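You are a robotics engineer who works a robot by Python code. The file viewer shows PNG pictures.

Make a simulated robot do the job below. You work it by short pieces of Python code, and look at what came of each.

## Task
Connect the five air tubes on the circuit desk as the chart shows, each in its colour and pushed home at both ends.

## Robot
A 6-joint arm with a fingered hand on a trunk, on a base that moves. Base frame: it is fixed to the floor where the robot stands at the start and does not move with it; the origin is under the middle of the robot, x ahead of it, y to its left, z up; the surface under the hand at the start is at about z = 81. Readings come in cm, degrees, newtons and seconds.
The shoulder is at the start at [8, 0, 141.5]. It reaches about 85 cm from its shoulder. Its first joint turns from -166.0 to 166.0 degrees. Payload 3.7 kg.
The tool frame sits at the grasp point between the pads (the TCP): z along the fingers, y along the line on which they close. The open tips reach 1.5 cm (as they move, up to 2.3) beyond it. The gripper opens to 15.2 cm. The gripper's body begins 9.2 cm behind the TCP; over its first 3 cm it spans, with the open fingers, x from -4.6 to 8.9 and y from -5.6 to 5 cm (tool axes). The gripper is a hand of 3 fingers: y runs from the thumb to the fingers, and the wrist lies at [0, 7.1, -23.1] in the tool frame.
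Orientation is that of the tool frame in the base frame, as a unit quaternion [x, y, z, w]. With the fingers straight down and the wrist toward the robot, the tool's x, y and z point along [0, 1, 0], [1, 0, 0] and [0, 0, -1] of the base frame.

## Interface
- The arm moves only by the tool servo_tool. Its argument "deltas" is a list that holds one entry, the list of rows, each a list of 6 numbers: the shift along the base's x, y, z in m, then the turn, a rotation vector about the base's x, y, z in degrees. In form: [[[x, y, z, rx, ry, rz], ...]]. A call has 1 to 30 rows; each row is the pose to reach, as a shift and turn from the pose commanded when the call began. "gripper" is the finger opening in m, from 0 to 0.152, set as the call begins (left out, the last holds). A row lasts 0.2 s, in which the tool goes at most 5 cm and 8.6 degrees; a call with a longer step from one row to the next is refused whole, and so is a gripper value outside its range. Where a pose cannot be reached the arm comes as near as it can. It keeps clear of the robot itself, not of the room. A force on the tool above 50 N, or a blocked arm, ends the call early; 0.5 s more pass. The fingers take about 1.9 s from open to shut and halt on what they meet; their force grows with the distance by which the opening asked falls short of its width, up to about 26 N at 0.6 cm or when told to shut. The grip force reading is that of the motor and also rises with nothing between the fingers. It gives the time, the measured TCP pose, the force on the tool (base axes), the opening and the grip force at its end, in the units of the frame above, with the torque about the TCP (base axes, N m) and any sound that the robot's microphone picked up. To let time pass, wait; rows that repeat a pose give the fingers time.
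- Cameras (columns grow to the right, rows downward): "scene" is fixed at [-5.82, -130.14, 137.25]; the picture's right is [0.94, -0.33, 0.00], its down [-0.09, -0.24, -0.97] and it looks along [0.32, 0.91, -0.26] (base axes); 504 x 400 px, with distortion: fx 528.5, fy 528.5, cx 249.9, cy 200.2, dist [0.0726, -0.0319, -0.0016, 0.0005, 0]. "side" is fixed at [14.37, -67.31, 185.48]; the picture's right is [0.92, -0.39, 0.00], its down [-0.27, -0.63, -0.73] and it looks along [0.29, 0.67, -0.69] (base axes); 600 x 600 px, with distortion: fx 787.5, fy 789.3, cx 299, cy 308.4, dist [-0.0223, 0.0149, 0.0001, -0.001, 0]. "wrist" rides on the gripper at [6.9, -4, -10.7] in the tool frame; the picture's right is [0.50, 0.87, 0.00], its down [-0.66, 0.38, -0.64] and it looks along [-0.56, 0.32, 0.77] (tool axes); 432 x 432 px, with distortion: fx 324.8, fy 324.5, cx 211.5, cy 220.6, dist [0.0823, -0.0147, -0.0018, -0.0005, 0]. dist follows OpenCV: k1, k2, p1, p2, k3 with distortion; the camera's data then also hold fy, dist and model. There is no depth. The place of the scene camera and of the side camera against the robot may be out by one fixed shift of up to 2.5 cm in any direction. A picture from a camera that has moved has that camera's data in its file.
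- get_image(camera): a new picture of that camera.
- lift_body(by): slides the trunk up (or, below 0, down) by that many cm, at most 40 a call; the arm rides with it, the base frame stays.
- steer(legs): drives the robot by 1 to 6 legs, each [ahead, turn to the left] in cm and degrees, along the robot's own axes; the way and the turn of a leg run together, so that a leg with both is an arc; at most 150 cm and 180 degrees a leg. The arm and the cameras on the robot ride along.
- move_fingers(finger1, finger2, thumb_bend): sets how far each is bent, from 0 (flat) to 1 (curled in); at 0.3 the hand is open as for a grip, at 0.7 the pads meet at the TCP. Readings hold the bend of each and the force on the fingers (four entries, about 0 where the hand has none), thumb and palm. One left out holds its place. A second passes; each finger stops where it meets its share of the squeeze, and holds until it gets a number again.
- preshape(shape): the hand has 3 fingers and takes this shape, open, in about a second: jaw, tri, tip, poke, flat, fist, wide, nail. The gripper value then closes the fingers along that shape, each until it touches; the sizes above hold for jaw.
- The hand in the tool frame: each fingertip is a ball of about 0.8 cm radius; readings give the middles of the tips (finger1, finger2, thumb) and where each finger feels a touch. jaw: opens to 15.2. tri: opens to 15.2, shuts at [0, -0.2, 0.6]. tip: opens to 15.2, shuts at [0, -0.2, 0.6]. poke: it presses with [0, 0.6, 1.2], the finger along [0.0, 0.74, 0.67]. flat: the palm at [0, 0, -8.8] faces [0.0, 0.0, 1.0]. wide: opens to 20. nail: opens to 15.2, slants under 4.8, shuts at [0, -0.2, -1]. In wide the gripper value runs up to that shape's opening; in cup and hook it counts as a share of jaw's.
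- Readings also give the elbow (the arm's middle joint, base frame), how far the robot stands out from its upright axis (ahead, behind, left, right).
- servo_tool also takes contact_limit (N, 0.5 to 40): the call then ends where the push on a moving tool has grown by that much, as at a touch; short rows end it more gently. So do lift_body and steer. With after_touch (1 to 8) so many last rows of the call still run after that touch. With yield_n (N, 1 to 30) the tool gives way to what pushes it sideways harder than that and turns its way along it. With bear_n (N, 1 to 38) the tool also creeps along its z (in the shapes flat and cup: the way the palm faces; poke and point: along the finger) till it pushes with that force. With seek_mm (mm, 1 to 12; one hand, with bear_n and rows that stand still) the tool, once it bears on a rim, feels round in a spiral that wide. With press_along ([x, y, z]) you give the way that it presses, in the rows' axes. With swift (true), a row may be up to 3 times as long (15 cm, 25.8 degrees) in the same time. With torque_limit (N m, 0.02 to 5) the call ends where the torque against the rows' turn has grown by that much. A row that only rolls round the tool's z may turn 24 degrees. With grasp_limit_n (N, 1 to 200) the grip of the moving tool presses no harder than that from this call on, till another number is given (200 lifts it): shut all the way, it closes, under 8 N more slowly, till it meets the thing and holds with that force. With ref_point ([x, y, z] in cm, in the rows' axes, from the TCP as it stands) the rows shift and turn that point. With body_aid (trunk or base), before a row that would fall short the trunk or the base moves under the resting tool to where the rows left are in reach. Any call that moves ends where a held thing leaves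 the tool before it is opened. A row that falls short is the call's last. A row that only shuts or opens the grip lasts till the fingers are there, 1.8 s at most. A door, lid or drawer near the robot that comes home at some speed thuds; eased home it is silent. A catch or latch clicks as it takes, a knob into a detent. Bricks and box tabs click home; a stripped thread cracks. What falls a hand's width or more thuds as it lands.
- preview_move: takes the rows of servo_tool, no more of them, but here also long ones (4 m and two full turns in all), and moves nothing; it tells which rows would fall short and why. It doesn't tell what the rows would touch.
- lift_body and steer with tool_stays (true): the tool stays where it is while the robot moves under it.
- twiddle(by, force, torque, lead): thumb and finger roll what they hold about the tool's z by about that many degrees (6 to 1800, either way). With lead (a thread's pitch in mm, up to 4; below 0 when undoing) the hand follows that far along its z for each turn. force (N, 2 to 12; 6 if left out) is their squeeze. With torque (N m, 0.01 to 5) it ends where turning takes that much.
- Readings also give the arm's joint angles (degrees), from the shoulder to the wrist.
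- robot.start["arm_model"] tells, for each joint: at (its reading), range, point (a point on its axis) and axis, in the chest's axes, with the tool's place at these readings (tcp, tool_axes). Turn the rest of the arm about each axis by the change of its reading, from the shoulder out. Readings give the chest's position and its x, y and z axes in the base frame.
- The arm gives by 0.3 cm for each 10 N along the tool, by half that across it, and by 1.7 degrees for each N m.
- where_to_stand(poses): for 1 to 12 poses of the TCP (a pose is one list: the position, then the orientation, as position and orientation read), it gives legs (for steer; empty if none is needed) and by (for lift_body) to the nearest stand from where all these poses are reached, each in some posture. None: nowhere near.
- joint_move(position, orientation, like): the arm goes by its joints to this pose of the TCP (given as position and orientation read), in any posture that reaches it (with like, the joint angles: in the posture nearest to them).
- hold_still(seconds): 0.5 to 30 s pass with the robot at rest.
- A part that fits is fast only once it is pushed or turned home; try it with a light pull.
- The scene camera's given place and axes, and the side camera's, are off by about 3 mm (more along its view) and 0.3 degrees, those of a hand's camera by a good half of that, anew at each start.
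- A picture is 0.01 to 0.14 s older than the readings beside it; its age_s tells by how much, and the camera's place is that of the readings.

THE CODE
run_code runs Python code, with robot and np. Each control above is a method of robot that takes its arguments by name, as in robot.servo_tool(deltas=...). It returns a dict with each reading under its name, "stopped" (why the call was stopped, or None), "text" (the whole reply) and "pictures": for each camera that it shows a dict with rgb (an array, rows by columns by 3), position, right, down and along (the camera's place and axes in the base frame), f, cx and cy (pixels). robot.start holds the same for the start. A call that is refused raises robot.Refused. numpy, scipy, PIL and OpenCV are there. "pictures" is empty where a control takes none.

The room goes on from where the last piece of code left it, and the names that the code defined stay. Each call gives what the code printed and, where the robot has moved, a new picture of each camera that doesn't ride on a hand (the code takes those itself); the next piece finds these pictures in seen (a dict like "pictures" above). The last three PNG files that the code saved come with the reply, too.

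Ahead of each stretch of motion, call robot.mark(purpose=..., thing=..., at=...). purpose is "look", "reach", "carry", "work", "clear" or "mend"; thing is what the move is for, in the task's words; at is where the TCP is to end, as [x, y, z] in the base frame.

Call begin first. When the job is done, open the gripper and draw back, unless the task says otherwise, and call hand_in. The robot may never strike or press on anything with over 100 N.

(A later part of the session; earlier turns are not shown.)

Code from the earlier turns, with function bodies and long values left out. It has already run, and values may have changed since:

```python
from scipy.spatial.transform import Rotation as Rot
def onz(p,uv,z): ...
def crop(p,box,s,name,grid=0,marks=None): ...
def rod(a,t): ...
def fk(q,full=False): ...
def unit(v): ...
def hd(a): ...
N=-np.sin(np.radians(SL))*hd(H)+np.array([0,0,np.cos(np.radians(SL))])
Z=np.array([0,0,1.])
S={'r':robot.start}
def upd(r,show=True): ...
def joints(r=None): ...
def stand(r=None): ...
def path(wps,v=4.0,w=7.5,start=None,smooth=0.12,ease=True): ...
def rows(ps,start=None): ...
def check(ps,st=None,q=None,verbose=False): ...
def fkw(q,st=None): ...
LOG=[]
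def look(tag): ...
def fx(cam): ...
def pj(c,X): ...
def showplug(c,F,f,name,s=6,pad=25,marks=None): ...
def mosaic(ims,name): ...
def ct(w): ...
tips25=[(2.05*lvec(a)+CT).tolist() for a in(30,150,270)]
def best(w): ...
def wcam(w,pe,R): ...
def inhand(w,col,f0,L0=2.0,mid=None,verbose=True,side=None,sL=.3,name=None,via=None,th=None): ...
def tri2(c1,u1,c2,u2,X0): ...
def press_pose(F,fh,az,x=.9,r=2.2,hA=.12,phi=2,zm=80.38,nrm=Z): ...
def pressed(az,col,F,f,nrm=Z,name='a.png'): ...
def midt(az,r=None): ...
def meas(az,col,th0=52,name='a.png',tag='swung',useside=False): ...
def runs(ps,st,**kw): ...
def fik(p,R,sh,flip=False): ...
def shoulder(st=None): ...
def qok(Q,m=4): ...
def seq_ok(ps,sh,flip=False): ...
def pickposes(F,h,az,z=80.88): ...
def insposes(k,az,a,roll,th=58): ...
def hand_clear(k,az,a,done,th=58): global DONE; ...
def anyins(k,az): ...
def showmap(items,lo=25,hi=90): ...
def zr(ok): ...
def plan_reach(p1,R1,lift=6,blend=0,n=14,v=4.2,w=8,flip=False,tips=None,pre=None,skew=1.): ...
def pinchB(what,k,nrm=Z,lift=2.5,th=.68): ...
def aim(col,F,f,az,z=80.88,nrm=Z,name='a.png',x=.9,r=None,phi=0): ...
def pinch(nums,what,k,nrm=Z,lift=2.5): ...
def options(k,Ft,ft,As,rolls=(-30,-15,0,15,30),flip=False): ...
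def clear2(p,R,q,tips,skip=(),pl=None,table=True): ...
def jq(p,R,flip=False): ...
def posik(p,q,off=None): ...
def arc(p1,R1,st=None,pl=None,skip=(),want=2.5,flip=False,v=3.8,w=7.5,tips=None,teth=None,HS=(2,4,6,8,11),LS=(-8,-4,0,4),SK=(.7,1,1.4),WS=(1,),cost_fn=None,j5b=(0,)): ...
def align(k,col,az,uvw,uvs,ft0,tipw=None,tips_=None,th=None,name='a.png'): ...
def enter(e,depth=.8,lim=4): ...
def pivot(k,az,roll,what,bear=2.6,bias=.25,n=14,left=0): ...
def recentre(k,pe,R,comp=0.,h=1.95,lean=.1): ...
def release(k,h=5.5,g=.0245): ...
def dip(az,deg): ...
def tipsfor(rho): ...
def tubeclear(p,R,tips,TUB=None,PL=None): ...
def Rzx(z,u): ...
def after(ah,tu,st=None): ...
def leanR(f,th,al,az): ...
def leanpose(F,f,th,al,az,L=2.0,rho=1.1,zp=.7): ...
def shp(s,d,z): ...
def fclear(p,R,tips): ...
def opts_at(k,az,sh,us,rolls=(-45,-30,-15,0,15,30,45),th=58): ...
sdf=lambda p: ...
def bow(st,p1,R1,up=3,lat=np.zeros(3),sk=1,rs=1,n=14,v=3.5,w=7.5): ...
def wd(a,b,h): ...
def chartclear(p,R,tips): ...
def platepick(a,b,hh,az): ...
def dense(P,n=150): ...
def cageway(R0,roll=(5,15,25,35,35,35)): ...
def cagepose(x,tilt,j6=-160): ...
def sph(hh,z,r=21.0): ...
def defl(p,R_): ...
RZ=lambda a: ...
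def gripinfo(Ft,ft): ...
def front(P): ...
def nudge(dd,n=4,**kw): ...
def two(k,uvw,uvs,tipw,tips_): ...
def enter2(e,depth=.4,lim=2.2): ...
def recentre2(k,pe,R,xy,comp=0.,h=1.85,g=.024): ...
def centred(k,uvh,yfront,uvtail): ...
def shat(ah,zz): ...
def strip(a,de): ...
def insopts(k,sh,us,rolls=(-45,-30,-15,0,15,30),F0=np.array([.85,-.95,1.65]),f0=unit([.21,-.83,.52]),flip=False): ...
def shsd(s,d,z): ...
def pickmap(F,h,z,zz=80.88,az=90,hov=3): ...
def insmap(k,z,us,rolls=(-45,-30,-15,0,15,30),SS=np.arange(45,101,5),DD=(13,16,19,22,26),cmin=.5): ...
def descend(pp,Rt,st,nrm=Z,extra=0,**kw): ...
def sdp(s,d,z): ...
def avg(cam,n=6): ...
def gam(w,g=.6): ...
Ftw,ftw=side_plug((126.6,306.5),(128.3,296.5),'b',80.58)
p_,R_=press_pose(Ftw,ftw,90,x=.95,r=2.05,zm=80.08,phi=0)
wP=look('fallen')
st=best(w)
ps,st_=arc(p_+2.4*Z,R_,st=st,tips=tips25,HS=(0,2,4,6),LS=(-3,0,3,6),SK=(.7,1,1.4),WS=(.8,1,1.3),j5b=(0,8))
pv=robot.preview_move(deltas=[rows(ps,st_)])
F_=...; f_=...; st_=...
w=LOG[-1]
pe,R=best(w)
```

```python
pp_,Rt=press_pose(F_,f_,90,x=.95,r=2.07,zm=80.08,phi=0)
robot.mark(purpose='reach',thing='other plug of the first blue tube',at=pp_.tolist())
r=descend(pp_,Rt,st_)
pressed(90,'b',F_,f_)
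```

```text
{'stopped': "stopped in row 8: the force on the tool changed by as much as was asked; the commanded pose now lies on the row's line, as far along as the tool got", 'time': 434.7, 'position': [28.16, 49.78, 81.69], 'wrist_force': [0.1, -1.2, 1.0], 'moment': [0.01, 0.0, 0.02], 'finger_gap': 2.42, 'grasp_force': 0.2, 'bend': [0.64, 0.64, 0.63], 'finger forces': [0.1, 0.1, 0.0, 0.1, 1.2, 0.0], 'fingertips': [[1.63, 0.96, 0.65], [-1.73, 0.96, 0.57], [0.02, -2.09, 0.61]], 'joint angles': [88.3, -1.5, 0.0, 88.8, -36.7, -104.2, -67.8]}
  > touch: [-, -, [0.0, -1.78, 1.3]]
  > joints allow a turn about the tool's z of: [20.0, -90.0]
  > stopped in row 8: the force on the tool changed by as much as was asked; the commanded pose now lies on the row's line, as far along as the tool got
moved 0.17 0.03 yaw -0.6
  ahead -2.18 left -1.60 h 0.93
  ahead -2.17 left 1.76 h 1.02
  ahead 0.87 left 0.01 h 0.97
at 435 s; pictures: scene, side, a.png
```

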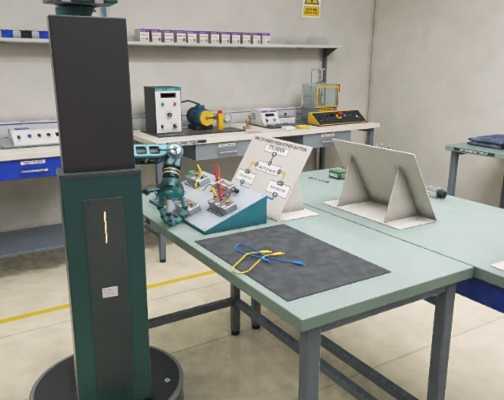

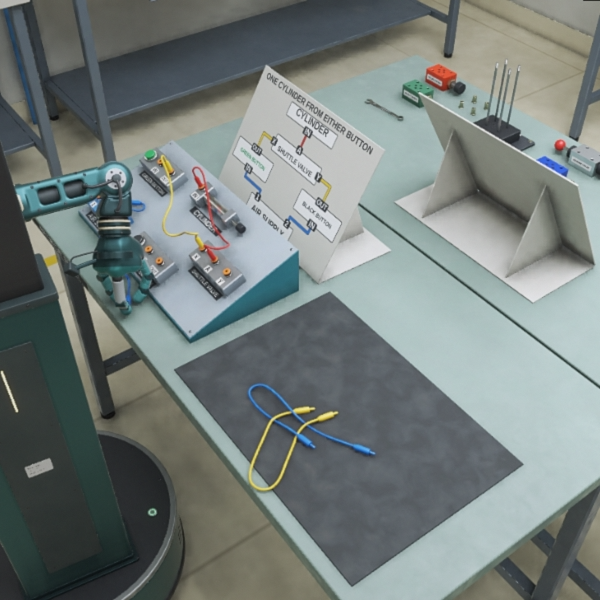

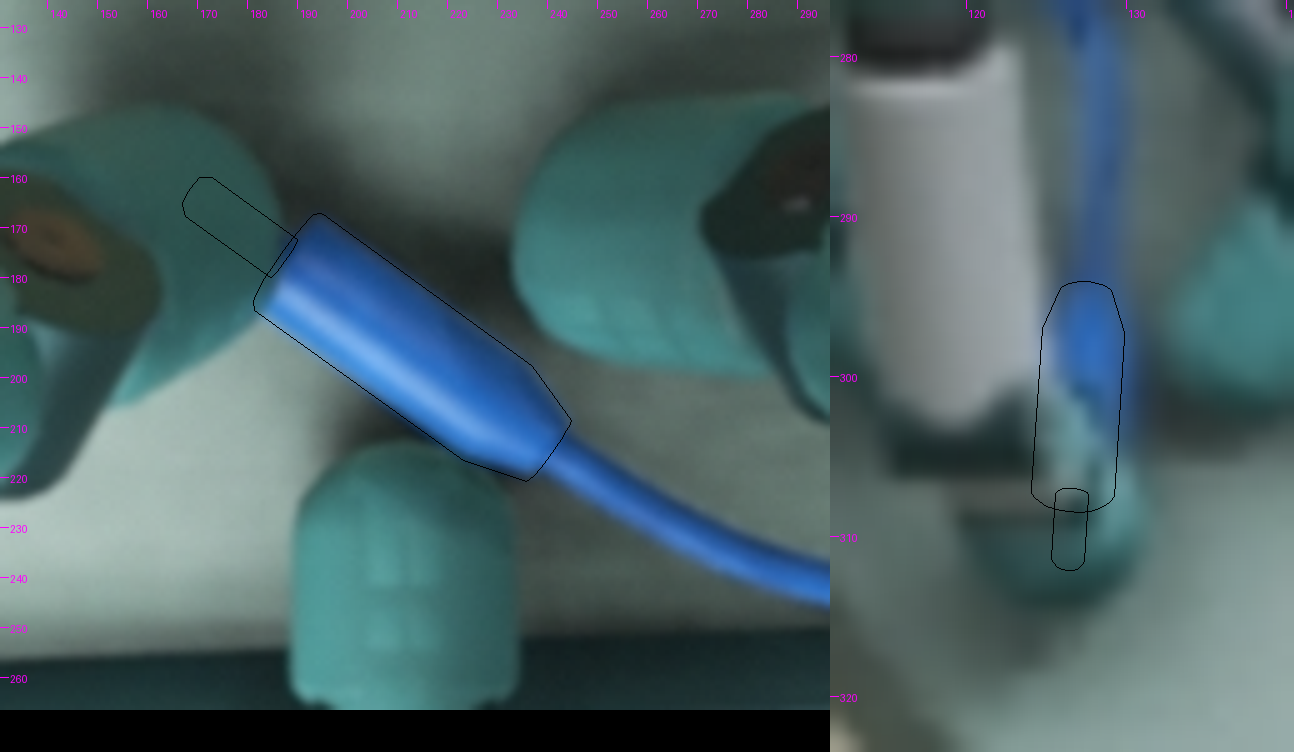

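```python
r=pinch(dict(finger1=.685,finger2=.712),'first blue tube to GREEN BUTTON IN','Gin')
```

```text
{'stopped': None, 'time': 435.9, 'position': [28.18, 49.8, 81.69], 'wrist_force': [0.1, 0.3, 1.6], 'moment': [-0.06, 0.02, -0.04], 'finger_gap': 1.46, 'grasp_force': 7.6, 'bend': [0.68, 0.67, 0.63], 'finger forces': [6.5, 7.4, 0.0, 0.0, 1.3, 0.0], 'fingertips': [[1.11, 0.67, 0.7], [-1.0, 0.64, 0.8], [0.02, -2.09, 0.61]], 'joint angles': [88.3, -1.6, 0.0, 88.8, -36.7, -104.2, -67.8]}
  > mean force: [0.16, 0.09, 0.79]
  > touch: [[0.48, 0.72, 0.61], [-0.49, 0.58, 0.81], [-0.01, -1.65, 1.13]]
{'stopped': None, 'time': 437.1, 'position': [28.15, 49.84, 84.26], 'wrist_force': [0.7, 0.1, 0.8], 'moment': [-0.01, -0.01, 0.02], 'finger_gap': 1.59, 'grasp_force': 7.1, 'bend': [0.66, 0.69, 0.63], 'finger forces': [6.7, 6.1, 0.0, 0.1, 0.3, 0.1], 'fingertips': [[1.27, 0.8, 0.84], [-0.91, 0.53, 0.76], [0.02, -2.09, 0.61]], 'joint angles': [88.0, -2.2, 0.0, 95.1, -37.6, -108.8, -71.2]}
  > touch: [[0.7, 0.61, 0.79], [-0.25, 0.57, 0.72], [0.28, -1.4, 0.9]]
  > joints allow a turn about the tool's z of: [10.0, -90.0]
at 437 s; pictures: scene, side, b.png
```

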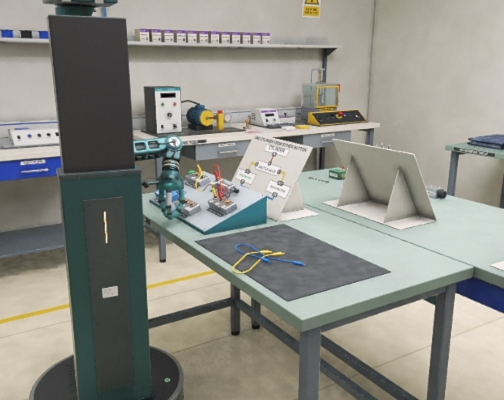

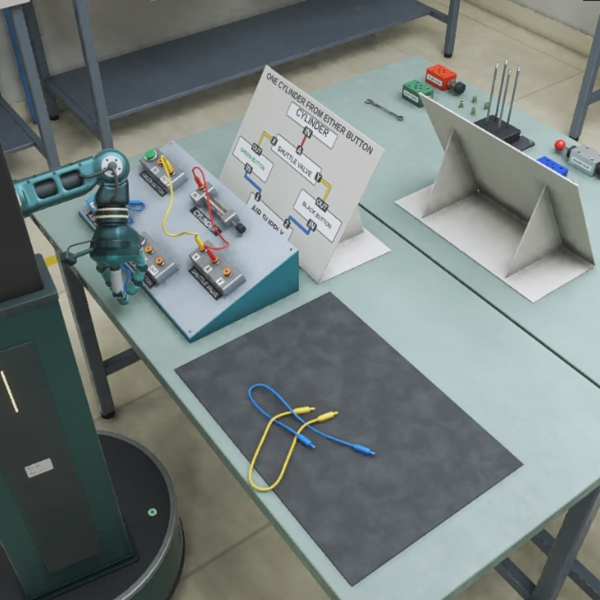

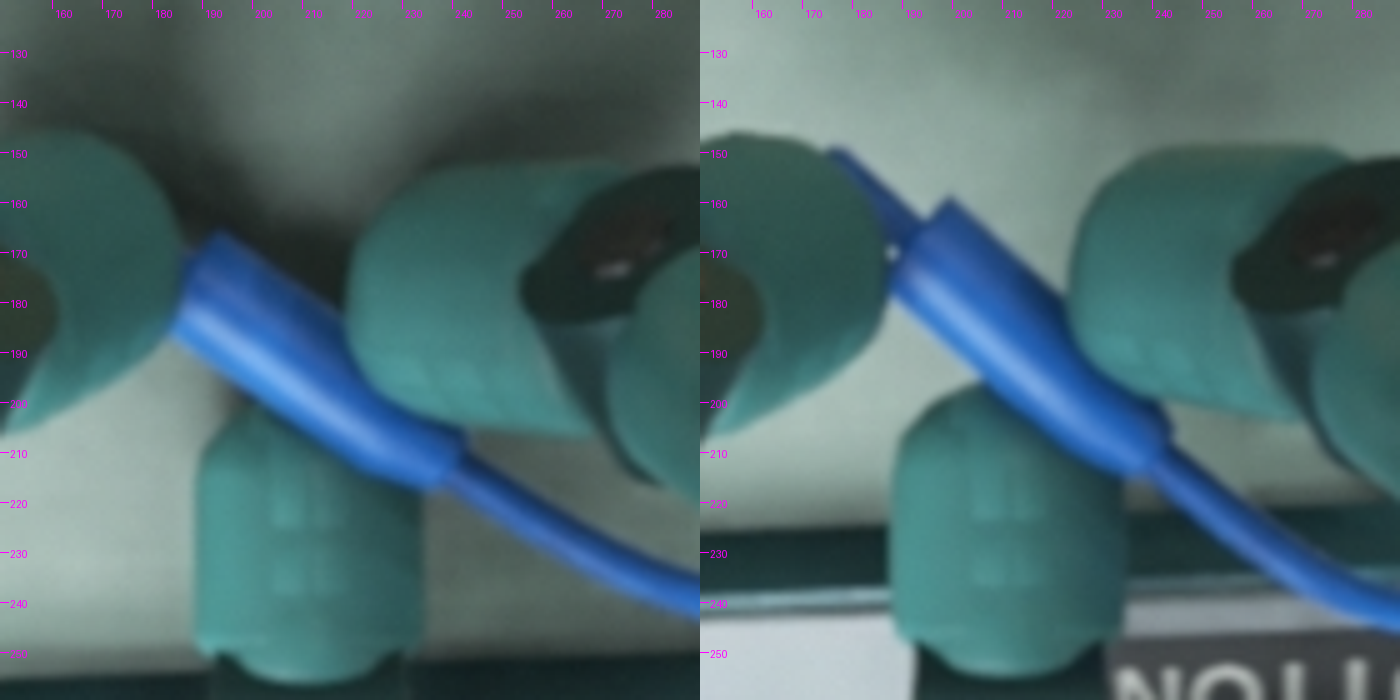

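```python
r=upd(robot.move_fingers(thumb_bend=.682))
Ft,ft=meas(90,'b',58);gripinfo(Ft,ft)
```

```text
{'stopped': None, 'time': 438.4, 'position': [28.17, 49.85, 84.24], 'wrist_force': [-0.3, 0.0, -1.5], 'moment': [0.04, 0.01, 0.02], 'finger_gap': 1.11, 'grasp_force': 5.1, 'bend': [0.66, 0.7, 0.65], 'finger forces': [5.4, 5.4, 0.0, 0.0, 0.0, 0.1], 'fingertips': [[1.27, 0.8, 0.84], [-0.9, 0.42, 0.55], [0.07, -1.47, 0.53]], 'joint angles': [88.1, -2.1, 0.0, 95.0, -37.6, -108.8, -71.1]}
  > mean force: [0.12, 0.11, -0.11]
  > touch: [[0.86, 0.72, 0.73], [-0.2, 0.47, 0.61], -]
mid [0.33 0.59 0.67] via None
F [ 0.43 -0.88  1.89] tip [ 0.53 -1.52  2.43] theta 50.1 az -81.6 L 1.91 off [0.11 0.02 0.01]
ahead of sleeve front -1.85 lateral 1.09
ahead of sleeve front -1.99 lateral 1.13
ahead of sleeve front -0.46 lateral 1.45
at 438 s; pictures: scene, side, a.png
```

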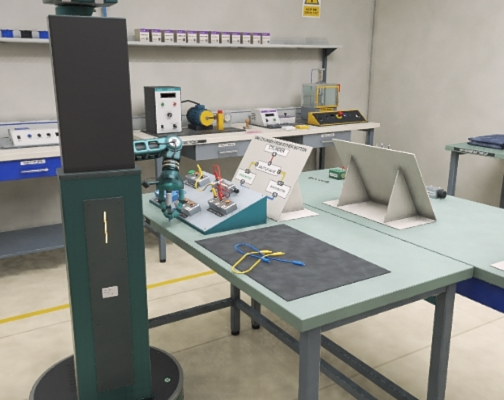

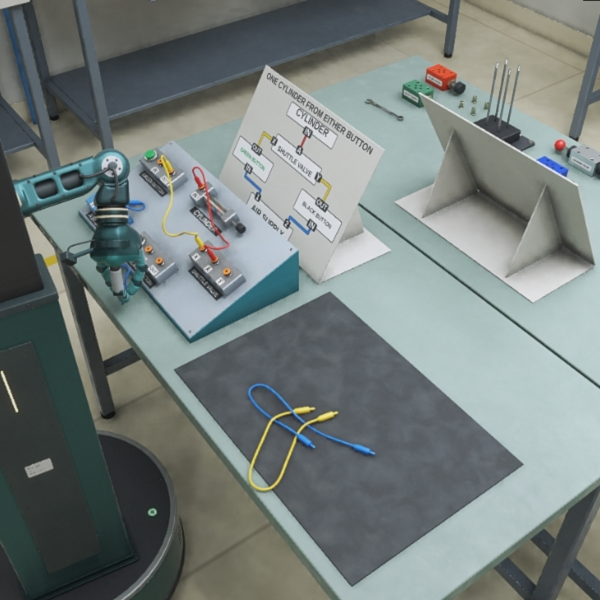

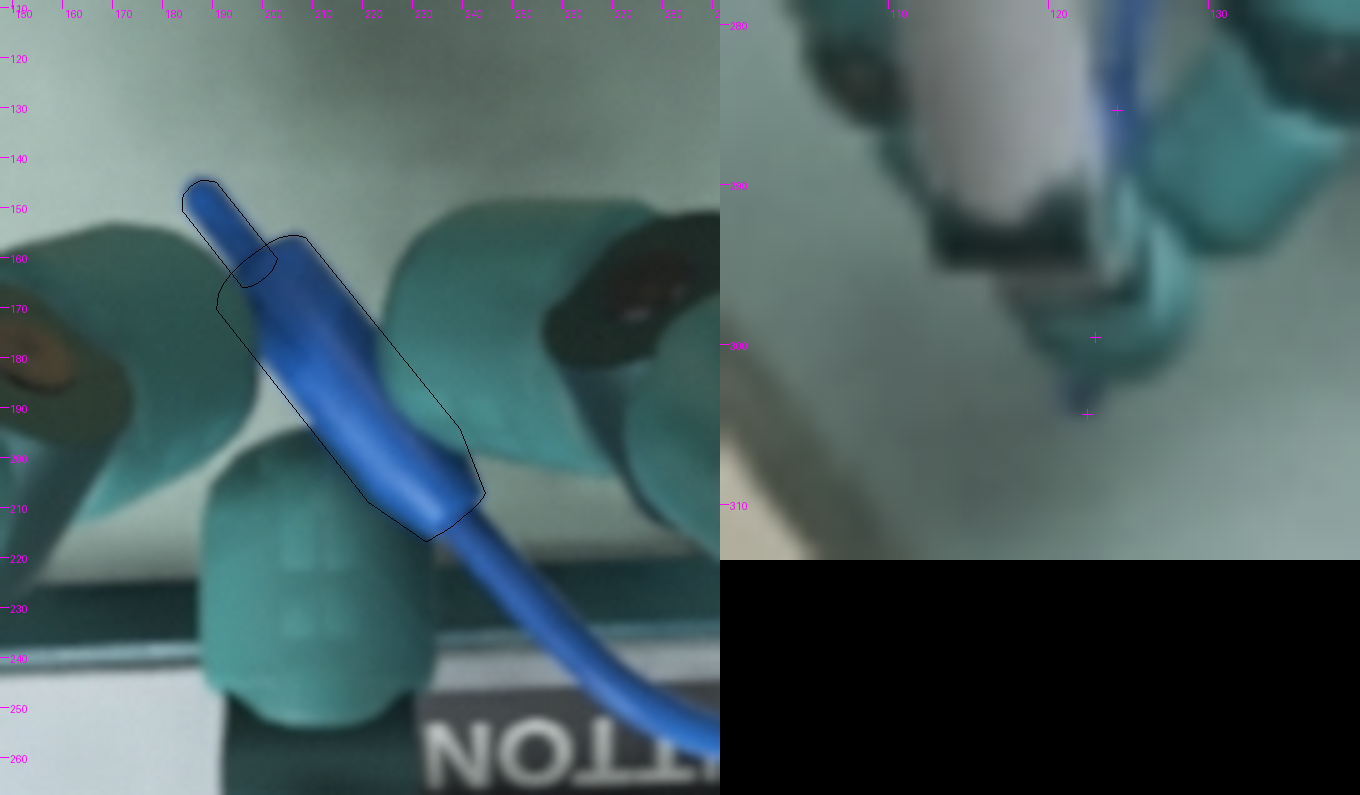

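```python
for s_,d_ in((125.5,-10),(126,-18)):
    print(s_,d_,[(h_,jq(*(lambda t:(t[0],t[1]))(press_pose(sdp(s_,d_,80.58),hd(h_),90,r=2.05,zm=80.08,phi=0)))[[2,4,5]].round().tolist()) for h_ in(40,70,100,130,160,190)])
def elbow(q):
    st=stand();_,_,pts,_=fk(q,True);Rz=rod([0,0,1],np.radians(st[2]));return pts@Rz.T+[st[0],st[1],st[3]]
for W_ in((106,-15,124),(125.5,-10,124)):
  p=sdp(*W_)
  for j4,j5,j6 in((-20,-90,-80),(-10,-70,-90),(0,-50,-90),(0,-30,-90),(0,-70,-120),(0,-50,-120),(0,-70,-60)):
    q=joints().copy();q[1]=0;q[2]=120;q[0]=50;q[3:]=j4,j5,j6;q,e=posik(p,q);Rq=fkw(q)[1];el=elbow(q)
    print(W_,q.round(),'e %.2f'%e,'z',Rq[:,2].round(2),'tail',(-Rq@ft).round(2),'elbow',np.round(sdf(el[2]),0),round(el[2][2]),'wrist',np.round(sdf(el[4]),0),round(el[4][2]))
```

```text
125.5 -10 [(40, [69.0, -48.0, -145.0]), (70, [70.0, -44.0, 164.0]), (100, [64.0, -57.0, 120.0]), (130, [50.0, -73.0, 89.0]), (160, [nan, nan, nan]), (190, [nan, nan, nan])]
126 -18 [(40, [48.0, -38.0, -152.0]), (70, [48.0, -38.0, 151.0]), (100, [33.0, -50.0, 104.0]), (130, [nan, nan, nan]), (160, [nan, nan, nan]), (190, [nan, nan, nan])]
(106, -15, 124) [ 61.  -4. 160. -20. -90. -80.] e 0.00 z [ 0.58  0.77 -0.27] tail [-0.88 -0.    0.48] elbow [93. 19.] 110 wrist [97.  6.] 132
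(106, -15, 124) [ 68. -10. 157. -10. -70. -90.] e 0.00 z [ 0.53  0.82 -0.23] tail [-0.95 -0.09  0.3 ] elbow [92. 23.] 110 wrist [95.  6.] 130
(106, -15, 124) [ 74. -17. 152.   0. -50. -90.] e 0.00 z [ 0.5   0.87 -0.07] tail [-0.96 -0.17  0.2 ] elbow [91. 27.] 110 wrist [94.  6.] 126
(106, -15, 124) [ 74. -22. 146.   0. -30. -90.] e 0.00 z [0.5  0.87 0.05] tail [-0.98 -0.18  0.05] elbow [91. 29.] 111 wrist [94.  6.] 122
(106, -15, 124) [  72.   -5.  158.    0.  -70. -120.] e 0.00 z [ 0.46  0.79 -0.41] tail [-0.98 -0.17  0.13] elbow [92. 20.] 109 wrist [95.  5.] 131
(106, -15, 124) [  72.  -14.  155.    0.  -50. -120.] e 0.00 z [ 0.51  0.81 -0.3 ] tail [-0.98 -0.18 -0.01] elbow [91. 25.] 110 wrist [94.  6.] 128
(106, -15, 124) [ 72. -15. 154.   0. -70. -60.] e 0.00 z [0.56 0.83 0.03] tail [-0.82 -0.23  0.52] elbow [91. 25.] 110 wrist [94.  6.] 127
(125.5, -10, 124) [ 35.   8. 147. -20. -90. -80.] e 0.00 z [ 0.17  0.94 -0.3 ] tail [-0.78 -0.39  0.5 ] elbow [98. 14.] 110 wrist [108.   5.] 133
(125.5, -10, 124) [ 40.   2. 145. -10. -70. -90.] e 0.00 z [ 0.08  0.97 -0.23] tail [-0.8  -0.52  0.31] elbow [95. 17.] 110 wrist [106.   4.] 130
(125.5, -10, 124) [ 45.  -4. 140.   0. -50. -90.] e 0.00 z [ 0.02  1.   -0.06] tail [-0.76 -0.62  0.19] elbow [93. 19.] 110 wrist [105.   2.] 126
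(125.5, -10, 124) [ 45.  -9. 134.   0. -30. -90.] e 0.01 z [0.02 1.   0.07] tail [-0.78 -0.63  0.02] elbow [91. 21.] 110 wrist [105.   2.] 122
(125.5, -10, 124) [  44.    7.  145.    0.  -70. -120.] e 0.00 z [ 0.03  0.9  -0.42] tail [-0.77 -0.62  0.15] elbow [97. 14.] 110 wrist [106.   2.] 132
(125.5, -10, 124) [  44.   -1.  143.    0.  -50. -120.] e 0.00 z [ 0.06  0.95 -0.3 ] tail [-0.78 -0.63 -0.02] elbow [94. 18.] 110 wrist [105.   3.] 128
(125.5, -10, 124) [ 44.  -2. 142.   0. -70. -60.] e 0.00 z [0.1  0.99 0.04] tail [-0.61 -0.6   0.51] elbow [93. 18.] 110 wrist [105.   3.] 127
at 438 s; pictures: none, as the robot has not moved
```

```python
from scipy.interpolate import PchipInterpolator, CubicSpline
def jpath(wps,st=None,v=3.8,w=7.5,skip=(),pl=None,tips=None,n=24):
    "wps: (p,(j4,j5,j6)); smooth curve through them with the wrist joints turning evenly"
    st=st or best(LOG[-1]);qa=jq(*st);P=np.array([st[0]]+[x[0] for x in wps]);J=np.array([qa[3:]]+[x[1] for x in wps],float)
    t=np.r_[0,np.cumsum(np.linalg.norm(np.diff(P,axis=0),axis=1)+.1*np.abs(np.diff(J,axis=0)).max(1))];fp=CubicSpline(t,P,bc_type='natural') if len(t)>2 else PchipInterpolator(t,P);fj=PchipInterpolator(t,J)
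    q=qa.copy();W=[];cl=[];Qs=[]
    for tt in np.linspace(0,t[-1],n+1)[1:]:
        q=q.copy();q[3:]=fj(tt);q,e=posik(fp(tt),q);assert e<.05;W.append((fp(tt),fkw(q)[1]));Qs.append(q);cl.append(clear2(*W[-1],q,tips or S['r']['fingertips'],skip,pl))
    print([(round(float(c),1),n_) for c,n_ in cl]);ps=path(W,v=v,w=w,start=st);check(ps);return ps,st
ps,st_=jpath([(sdp(90,-7,93),(-28,-88,-74)),(sdp(102,-12,107),(-12,-55,-82)),(sdp(114,-14,119),(-3,-38,-88)),(sdp(124,-12,123),(0,-40,-90))],pl=(Ft,ft),v=3.5)
print(robot.preview_move(deltas=[rows(ps,st_)])['text'])
```

```text
[(2.8, 'table'), (3.7, 'box2'), (4.5, 'box2'), (4.9, 'box2'), (5.4, 'bbtn'), (5.8, 'bbtn'), (6.9, 'bbtn'), (8.3, 'bbtn'), (9.9, 'bbtn'), (11.8, 'bbtn'), (11.2, 'archGout'), (11.1, 'archGout'), (11.6, 'archGout'), (12.7, 'archGout'), (14.3, 'archGout'), (16.1, 'archGout'), (17.8, 'archGout'), (17.3, 'archGout'), (17.1, 'archGout'), (17.3, 'archGout'), (17.8, 'archGout'), (18.5, 'archGout'), (19.5, 'archGout'), (20.9, 'archGout')]
rows 22 worst 0.0 maxstep 7.0 min [  48.  -28.   95.  -38. -109.  -90.] max [ 88.  -2. 141.  -0. -38. -71.] end [ 48.  -7. 136.  -0. -40. -90.]
every row is in reach
fingertips at the last pose, as now bent (base frame): [[25.6, 92.5, 121.6], [26.0, 92.3, 123.7], [27.8, 92.0, 122.9]]
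at 438 s; pictures: scene, side
```

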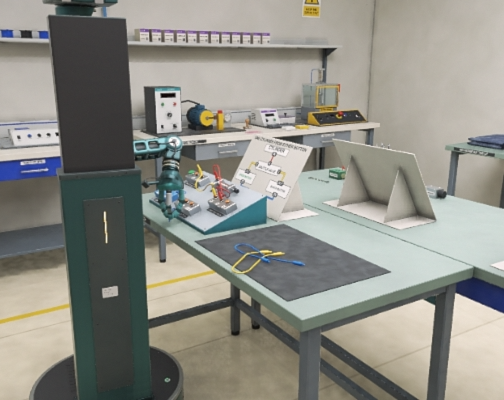

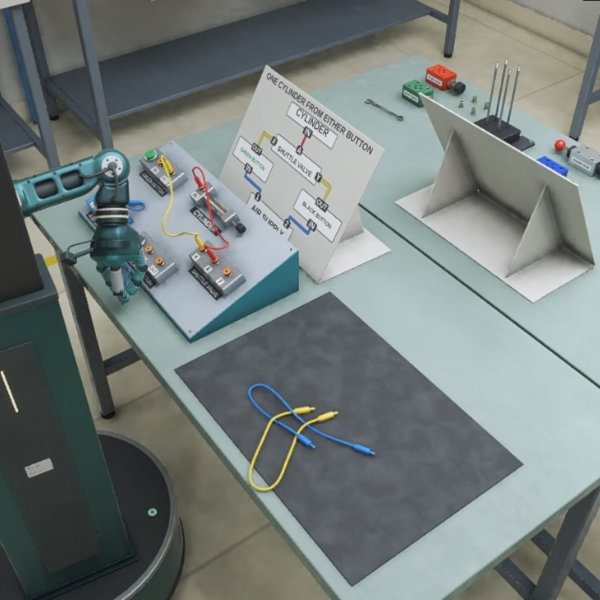

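```python
robot.mark(purpose='mend',thing='fallen end of the first blue tube, lifted off the plate',at=ps[-1][0].tolist())
r=runs(ps,st_)
w=look('high');sd_=avg('side',3);sc_=avg('scene',3)
mosaic([crop(sd_,(0,0,200,260),4,None,20),crop(sc_,(110,70,230,220),7,None,20)],'a.png');crop(gam(w,.8),(100,100,340,340),3,'b.png',20)
```

```text
{'stopped': None, 'time': 443.2, 'position': [26.47, 91.53, 122.77], 'wrist_force': [-0.7, -0.7, -0.9], 'moment': [-0.04, -0.01, 0.0], 'finger_gap': 0.69, 'grasp_force': 7.2, 'bend': [0.67, 0.68, 0.67], 'finger forces': [7.3, 6.7, 0.1, 0.0, 0.2, 0.1], 'fingertips': [[1.1, 0.55, 0.69], [-0.93, 0.5, 0.76], [-0.02, -1.26, 0.58]], 'joint angles': [49.0, -7.2, 0.0, 135.7, 0.9, -39.2, -90.5]}
  > touch: [[0.54, 0.59, 0.72], [-0.46, 0.64, 0.77], -]
  > joints allow a turn about the tool's z of: [310.0, -20.0]
at 446 s; pictures: scene, side, a.png, b.png
```

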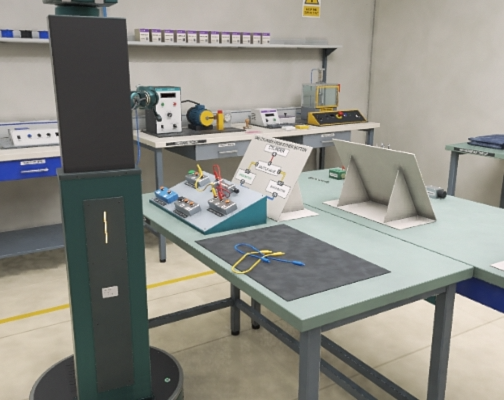

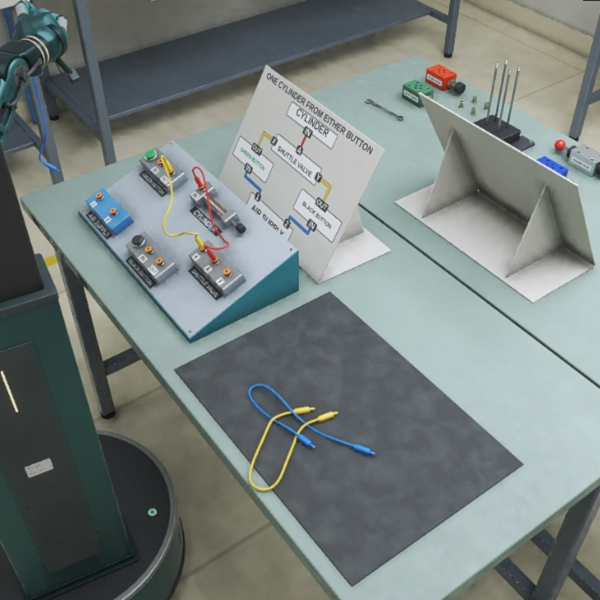

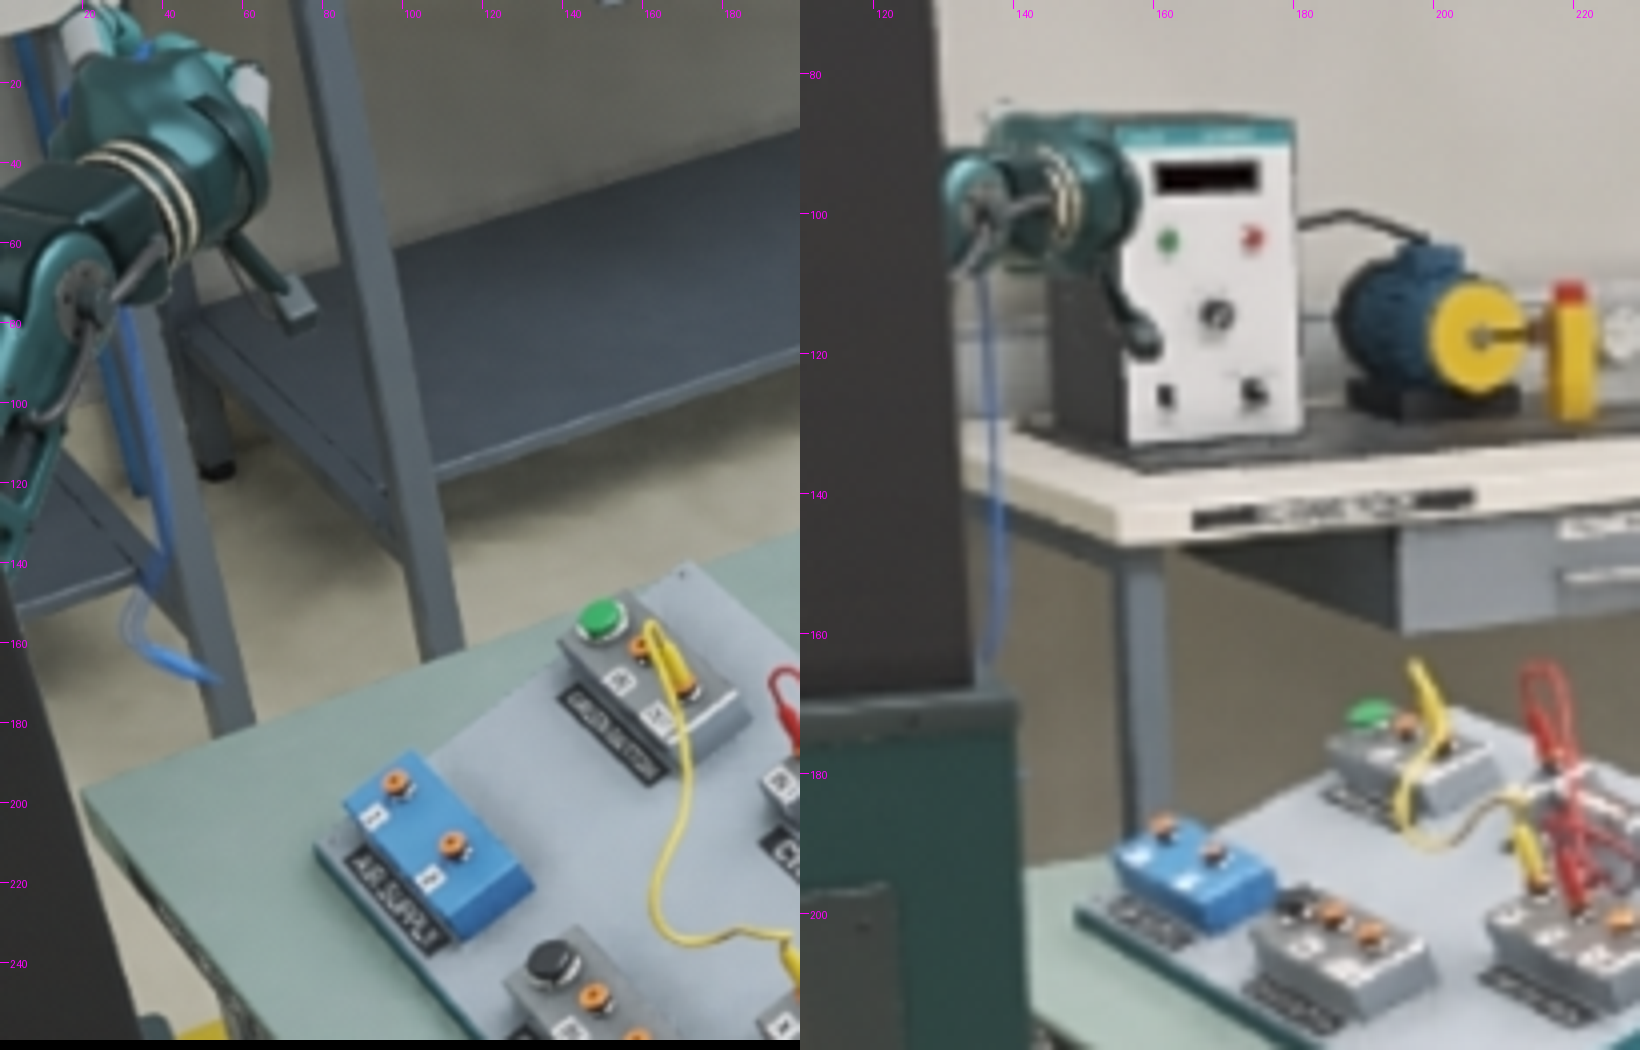

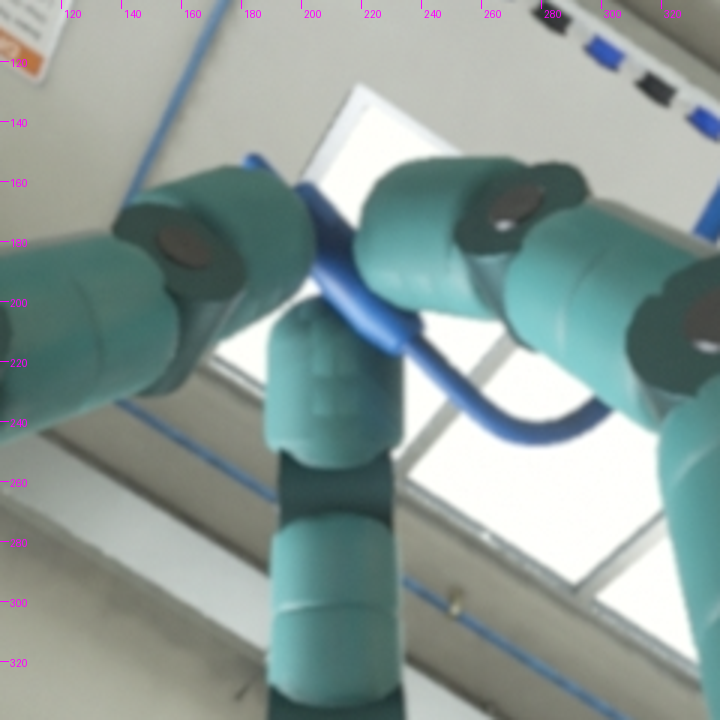

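```python
fr=[fx('side') for _ in range(3)];sc_=avg('scene',3);sd_=fr[-1]
mosaic([crop(f_,(15,110,75,190),8,None,10) for f_ in fr]+[crop(sc_,(125,130,150,180),13,None,5)],'a.png')
pe,R=best(look('high2'))
for z_ in(85,88,91,94): print(z_,[np.round(sdf(onz(sd_,uv,z_)),1).tolist() for uv in((33,157),(54,169.5))])
X,res=tri2(sd_,(39.5,135),sc_,(138,150),pe-25*Z);print(np.round(sdf(X),1),X[2],res,np.round(sdf(pe),1))
Ft,ft=inhand(LOG[-1],'b',ft,1.9,midt(90));showplug(ct(LOG[-1]),Ft,ft,'b.png',6,25)
```

```text
85 [[137.1, -8.2], [129.1, -10.0]]
88 [[132.2, -6.9], [124.5, -8.7]]
91 [[127.3, -5.6], [119.8, -7.3]]
94 [[122.4, -4.3], [115.1, -6.0]]
[116.1  -5.4] 102.05795857185282 [ 1.42 -0.02 -1.4  -0.22] [123.8 -12.1]
F [-0.   -0.89  2.06] tip [ 0.03 -1.52  2.63] theta 48.1 az -87.3 L 2.00 off [0.11 0.02 0.02]
at 446 s; pictures: a.png, b.png
```

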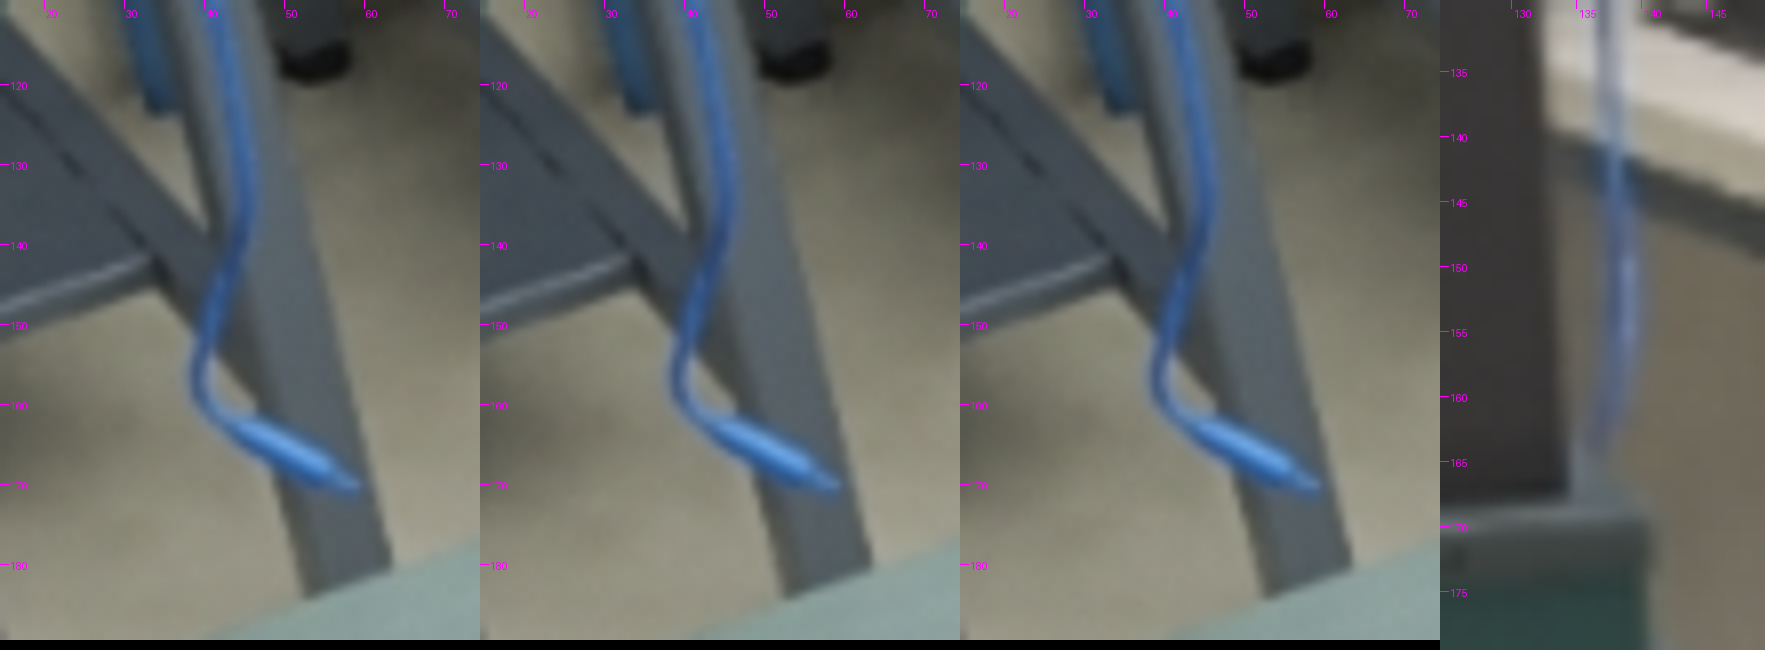

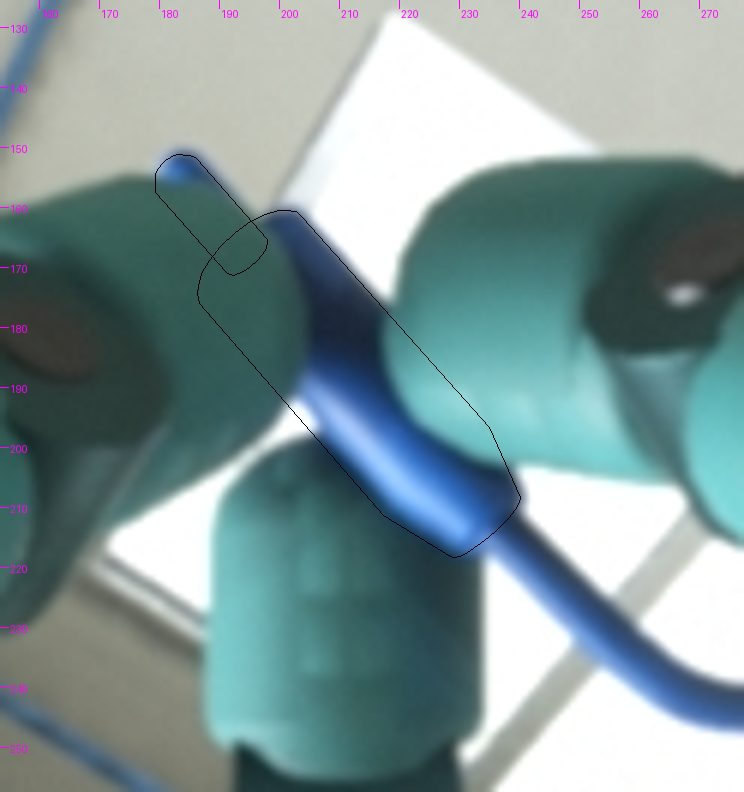

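```python
print(insopts('Gin',shoulder(),range(120,196,15),F0=Ft,f0=ft))
for j5 in(-35,-45,-55):
    ps,st_=jpath([(sdp(124.5,-12,120.5),(0,(j5-40)/2,-10)),(sdp(125,-12,117.5),(0,j5,60))],pl=(Ft,ft),n=12)
    print(j5,[(-Rr@ft).round(1).tolist() for p,Rr in ps[::5]],(-ps[-1][1]@ft).round(2))
    # twist of the hanging part, by transport along a plane bend
    hs=[]
    for p,Rr in ps[::3]+[ps[-1]]:
        t=-Rr@ft;v=np.cross(t,-Z);m=Rot.from_rotvec(unit(v)*np.arccos(-t[2])).as_matrix()@Rr@unit(np.cross(ft,[1,0,0]));hs.append(np.arctan2(m[1],m[0]))
    print('  turn',np.degrees(np.unwrap(hs)-hs[0]).round())
```

```text
['u120 j3=70 j6=99 r(-45, 15) c0.3', 'u135 j3=77 j6=84 r(-45, 0) c1.0', 'u150 j3=84 j6=68 r(-45, -15) c1.7', 'u165 j3=90 j6=50 r(-45, -30) c1.4', 'u180 j3=94 j6=30 r(-45, -45) c0.7']
[(20.2, 'archGout'), (21.0, 'archGout'), (22.5, 'S1'), (23.0, 'S1'), (23.9, 'archGout'), (24.3, 'archGout'), (24.9, 'archGout'), (25.6, 'S1'), (25.9, 'S1'), (26.4, 'S1'), (26.6, 'archGout'), (26.6, 'archGout')]
rows 22 worst 0.0 maxstep 8.0 min [ 25. -12. 124.  -0. -39. -90.] max [ 49.  -7. 136.   1. -35.  60.] end [ 25. -11. 125.   0. -35.  60.]
-35 [[-0.8, -0.6, 0.1], [-0.7, -0.7, 0.3], [-0.5, -0.8, 0.4], [-0.3, -0.9, 0.4], [-0.2, -0.9, 0.2]] [-0.22 -0.95  0.23]
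  turn [  0.  21.  48.  78. 110. 141. 170. 189. 189.]
[(20.3, 'archGout'), (21.1, 'archGout'), (22.6, 'S1'), (23.3, 'S1'), (24.2, 'archGout'), (24.7, 'archGout'), (25.3, 'archGout'), (26.1, 'archGout'), (26.5, 'S1'), (27.1, 'S1'), (26.9, 'archGout'), (26.9, 'archGout')]
rows 22 worst 0.0 maxstep 8.0 min [ 25. -12. 127.  -0. -45. -90.] max [ 49.  -7. 136.   1. -39.  60.] end [ 25.  -9. 128.   0. -45.  60.]
-45 [[-0.8, -0.6, 0.1], [-0.7, -0.7, 0.3], [-0.5, -0.7, 0.4], [-0.3, -0.8, 0.4], [-0.2, -0.9, 0.3]] [-0.21 -0.93  0.31]
  turn [  0.  21.  47.  77. 109. 141. 171. 190. 190.]
[(20.3, 'archGout'), (21.2, 'archGout'), (22.8, 'S1'), (23.5, 'S1'), (24.5, 'archGout'), (25.0, 'archGout'), (25.7, 'archGout'), (26.5, 'archGout'), (27.2, 'S1'), (27.4, 'archGout'), (27.2, 'archGout'), (27.2, 'archGout')]
rows 22 worst 0.0 maxstep 8.0 min [ 25. -11. 130.  -0. -55. -90.] max [ 49.  -7. 136.   1. -39.  60.] end [ 25.  -8. 131.   0. -55.  60.]
-55 [[-0.8, -0.6, 0.1], [-0.7, -0.6, 0.3], [-0.5, -0.7, 0.4], [-0.3, -0.8, 0.5], [-0.2, -0.9, 0.4]] [-0.2  -0.9   0.39]
  turn [  0.  21.  47.  76. 109. 141. 172. 191. 191.]
at 446 s; pictures: none, as the robot has not moved
```

```python
ps,st_=jpath([(sdp(124.8,-13,121),(0,-43,-30)),(sdp(125.5,-14,119),(0,-46,22))],pl=(Ft,ft),n=12)
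r=runs(ps,st_)
w=look('rolled');sd_=fx('side');sc_=fx('scene');sd_=fx('side');sc_=fx('scene')
mosaic([crop(sd_,(0,0,160,240),4.5,None,20),crop(sc_,(120,70,200,210),7.5,None,10)],'a.png');crop(gam(w,.8),(100,100,340,340),3,'b.png',20)
```

```text
[(20.2, 'archGout'), (20.4, 'archGout'), (21.1, 'archGout'), (22.3, 'archGout'), (22.8, 'S1'), (23.5, 'S1'), (23.9, 'archGout'), (24.1, 'archGout'), (24.4, 'archGout'), (24.9, 'archGout'), (25.4, 'archGout'), (26.0, 'archGout')]
rows 17 worst 0.0 maxstep 8.0 min [ 33.  -9. 125.  -0. -46. -90.] max [ 49.  -7. 136.   1. -39.  22.] end [ 33.  -8. 125.   0. -46.  22.]
{'stopped': None, 'time': 450.0, 'position': [27.73, 93.69, 119.07], 'wrist_force': [-1.0, 0.6, -1.1], 'moment': [-0.03, 0.04, -0.01], 'finger_gap': 0.66, 'grasp_force': 7.3, 'bend': [0.68, 0.68, 0.67], 'finger forces': [7.2, 6.9, 0.0, 0.0, 0.1, 0.0], 'fingertips': [[0.97, 0.64, 0.69], [-1.06, 0.62, 0.69], [-0.02, -1.26, 0.58]], 'joint angles': [32.1, -7.9, 0.0, 125.0, -0.6, -46.4, 22.4]}
  > touch: [[0.43, 0.61, 0.7], [-0.55, 0.66, 0.67], -]
  > joints allow a turn about the tool's z of: [120.0, -190.0]
at 451 s; pictures: scene, side, a.png, b.png
```

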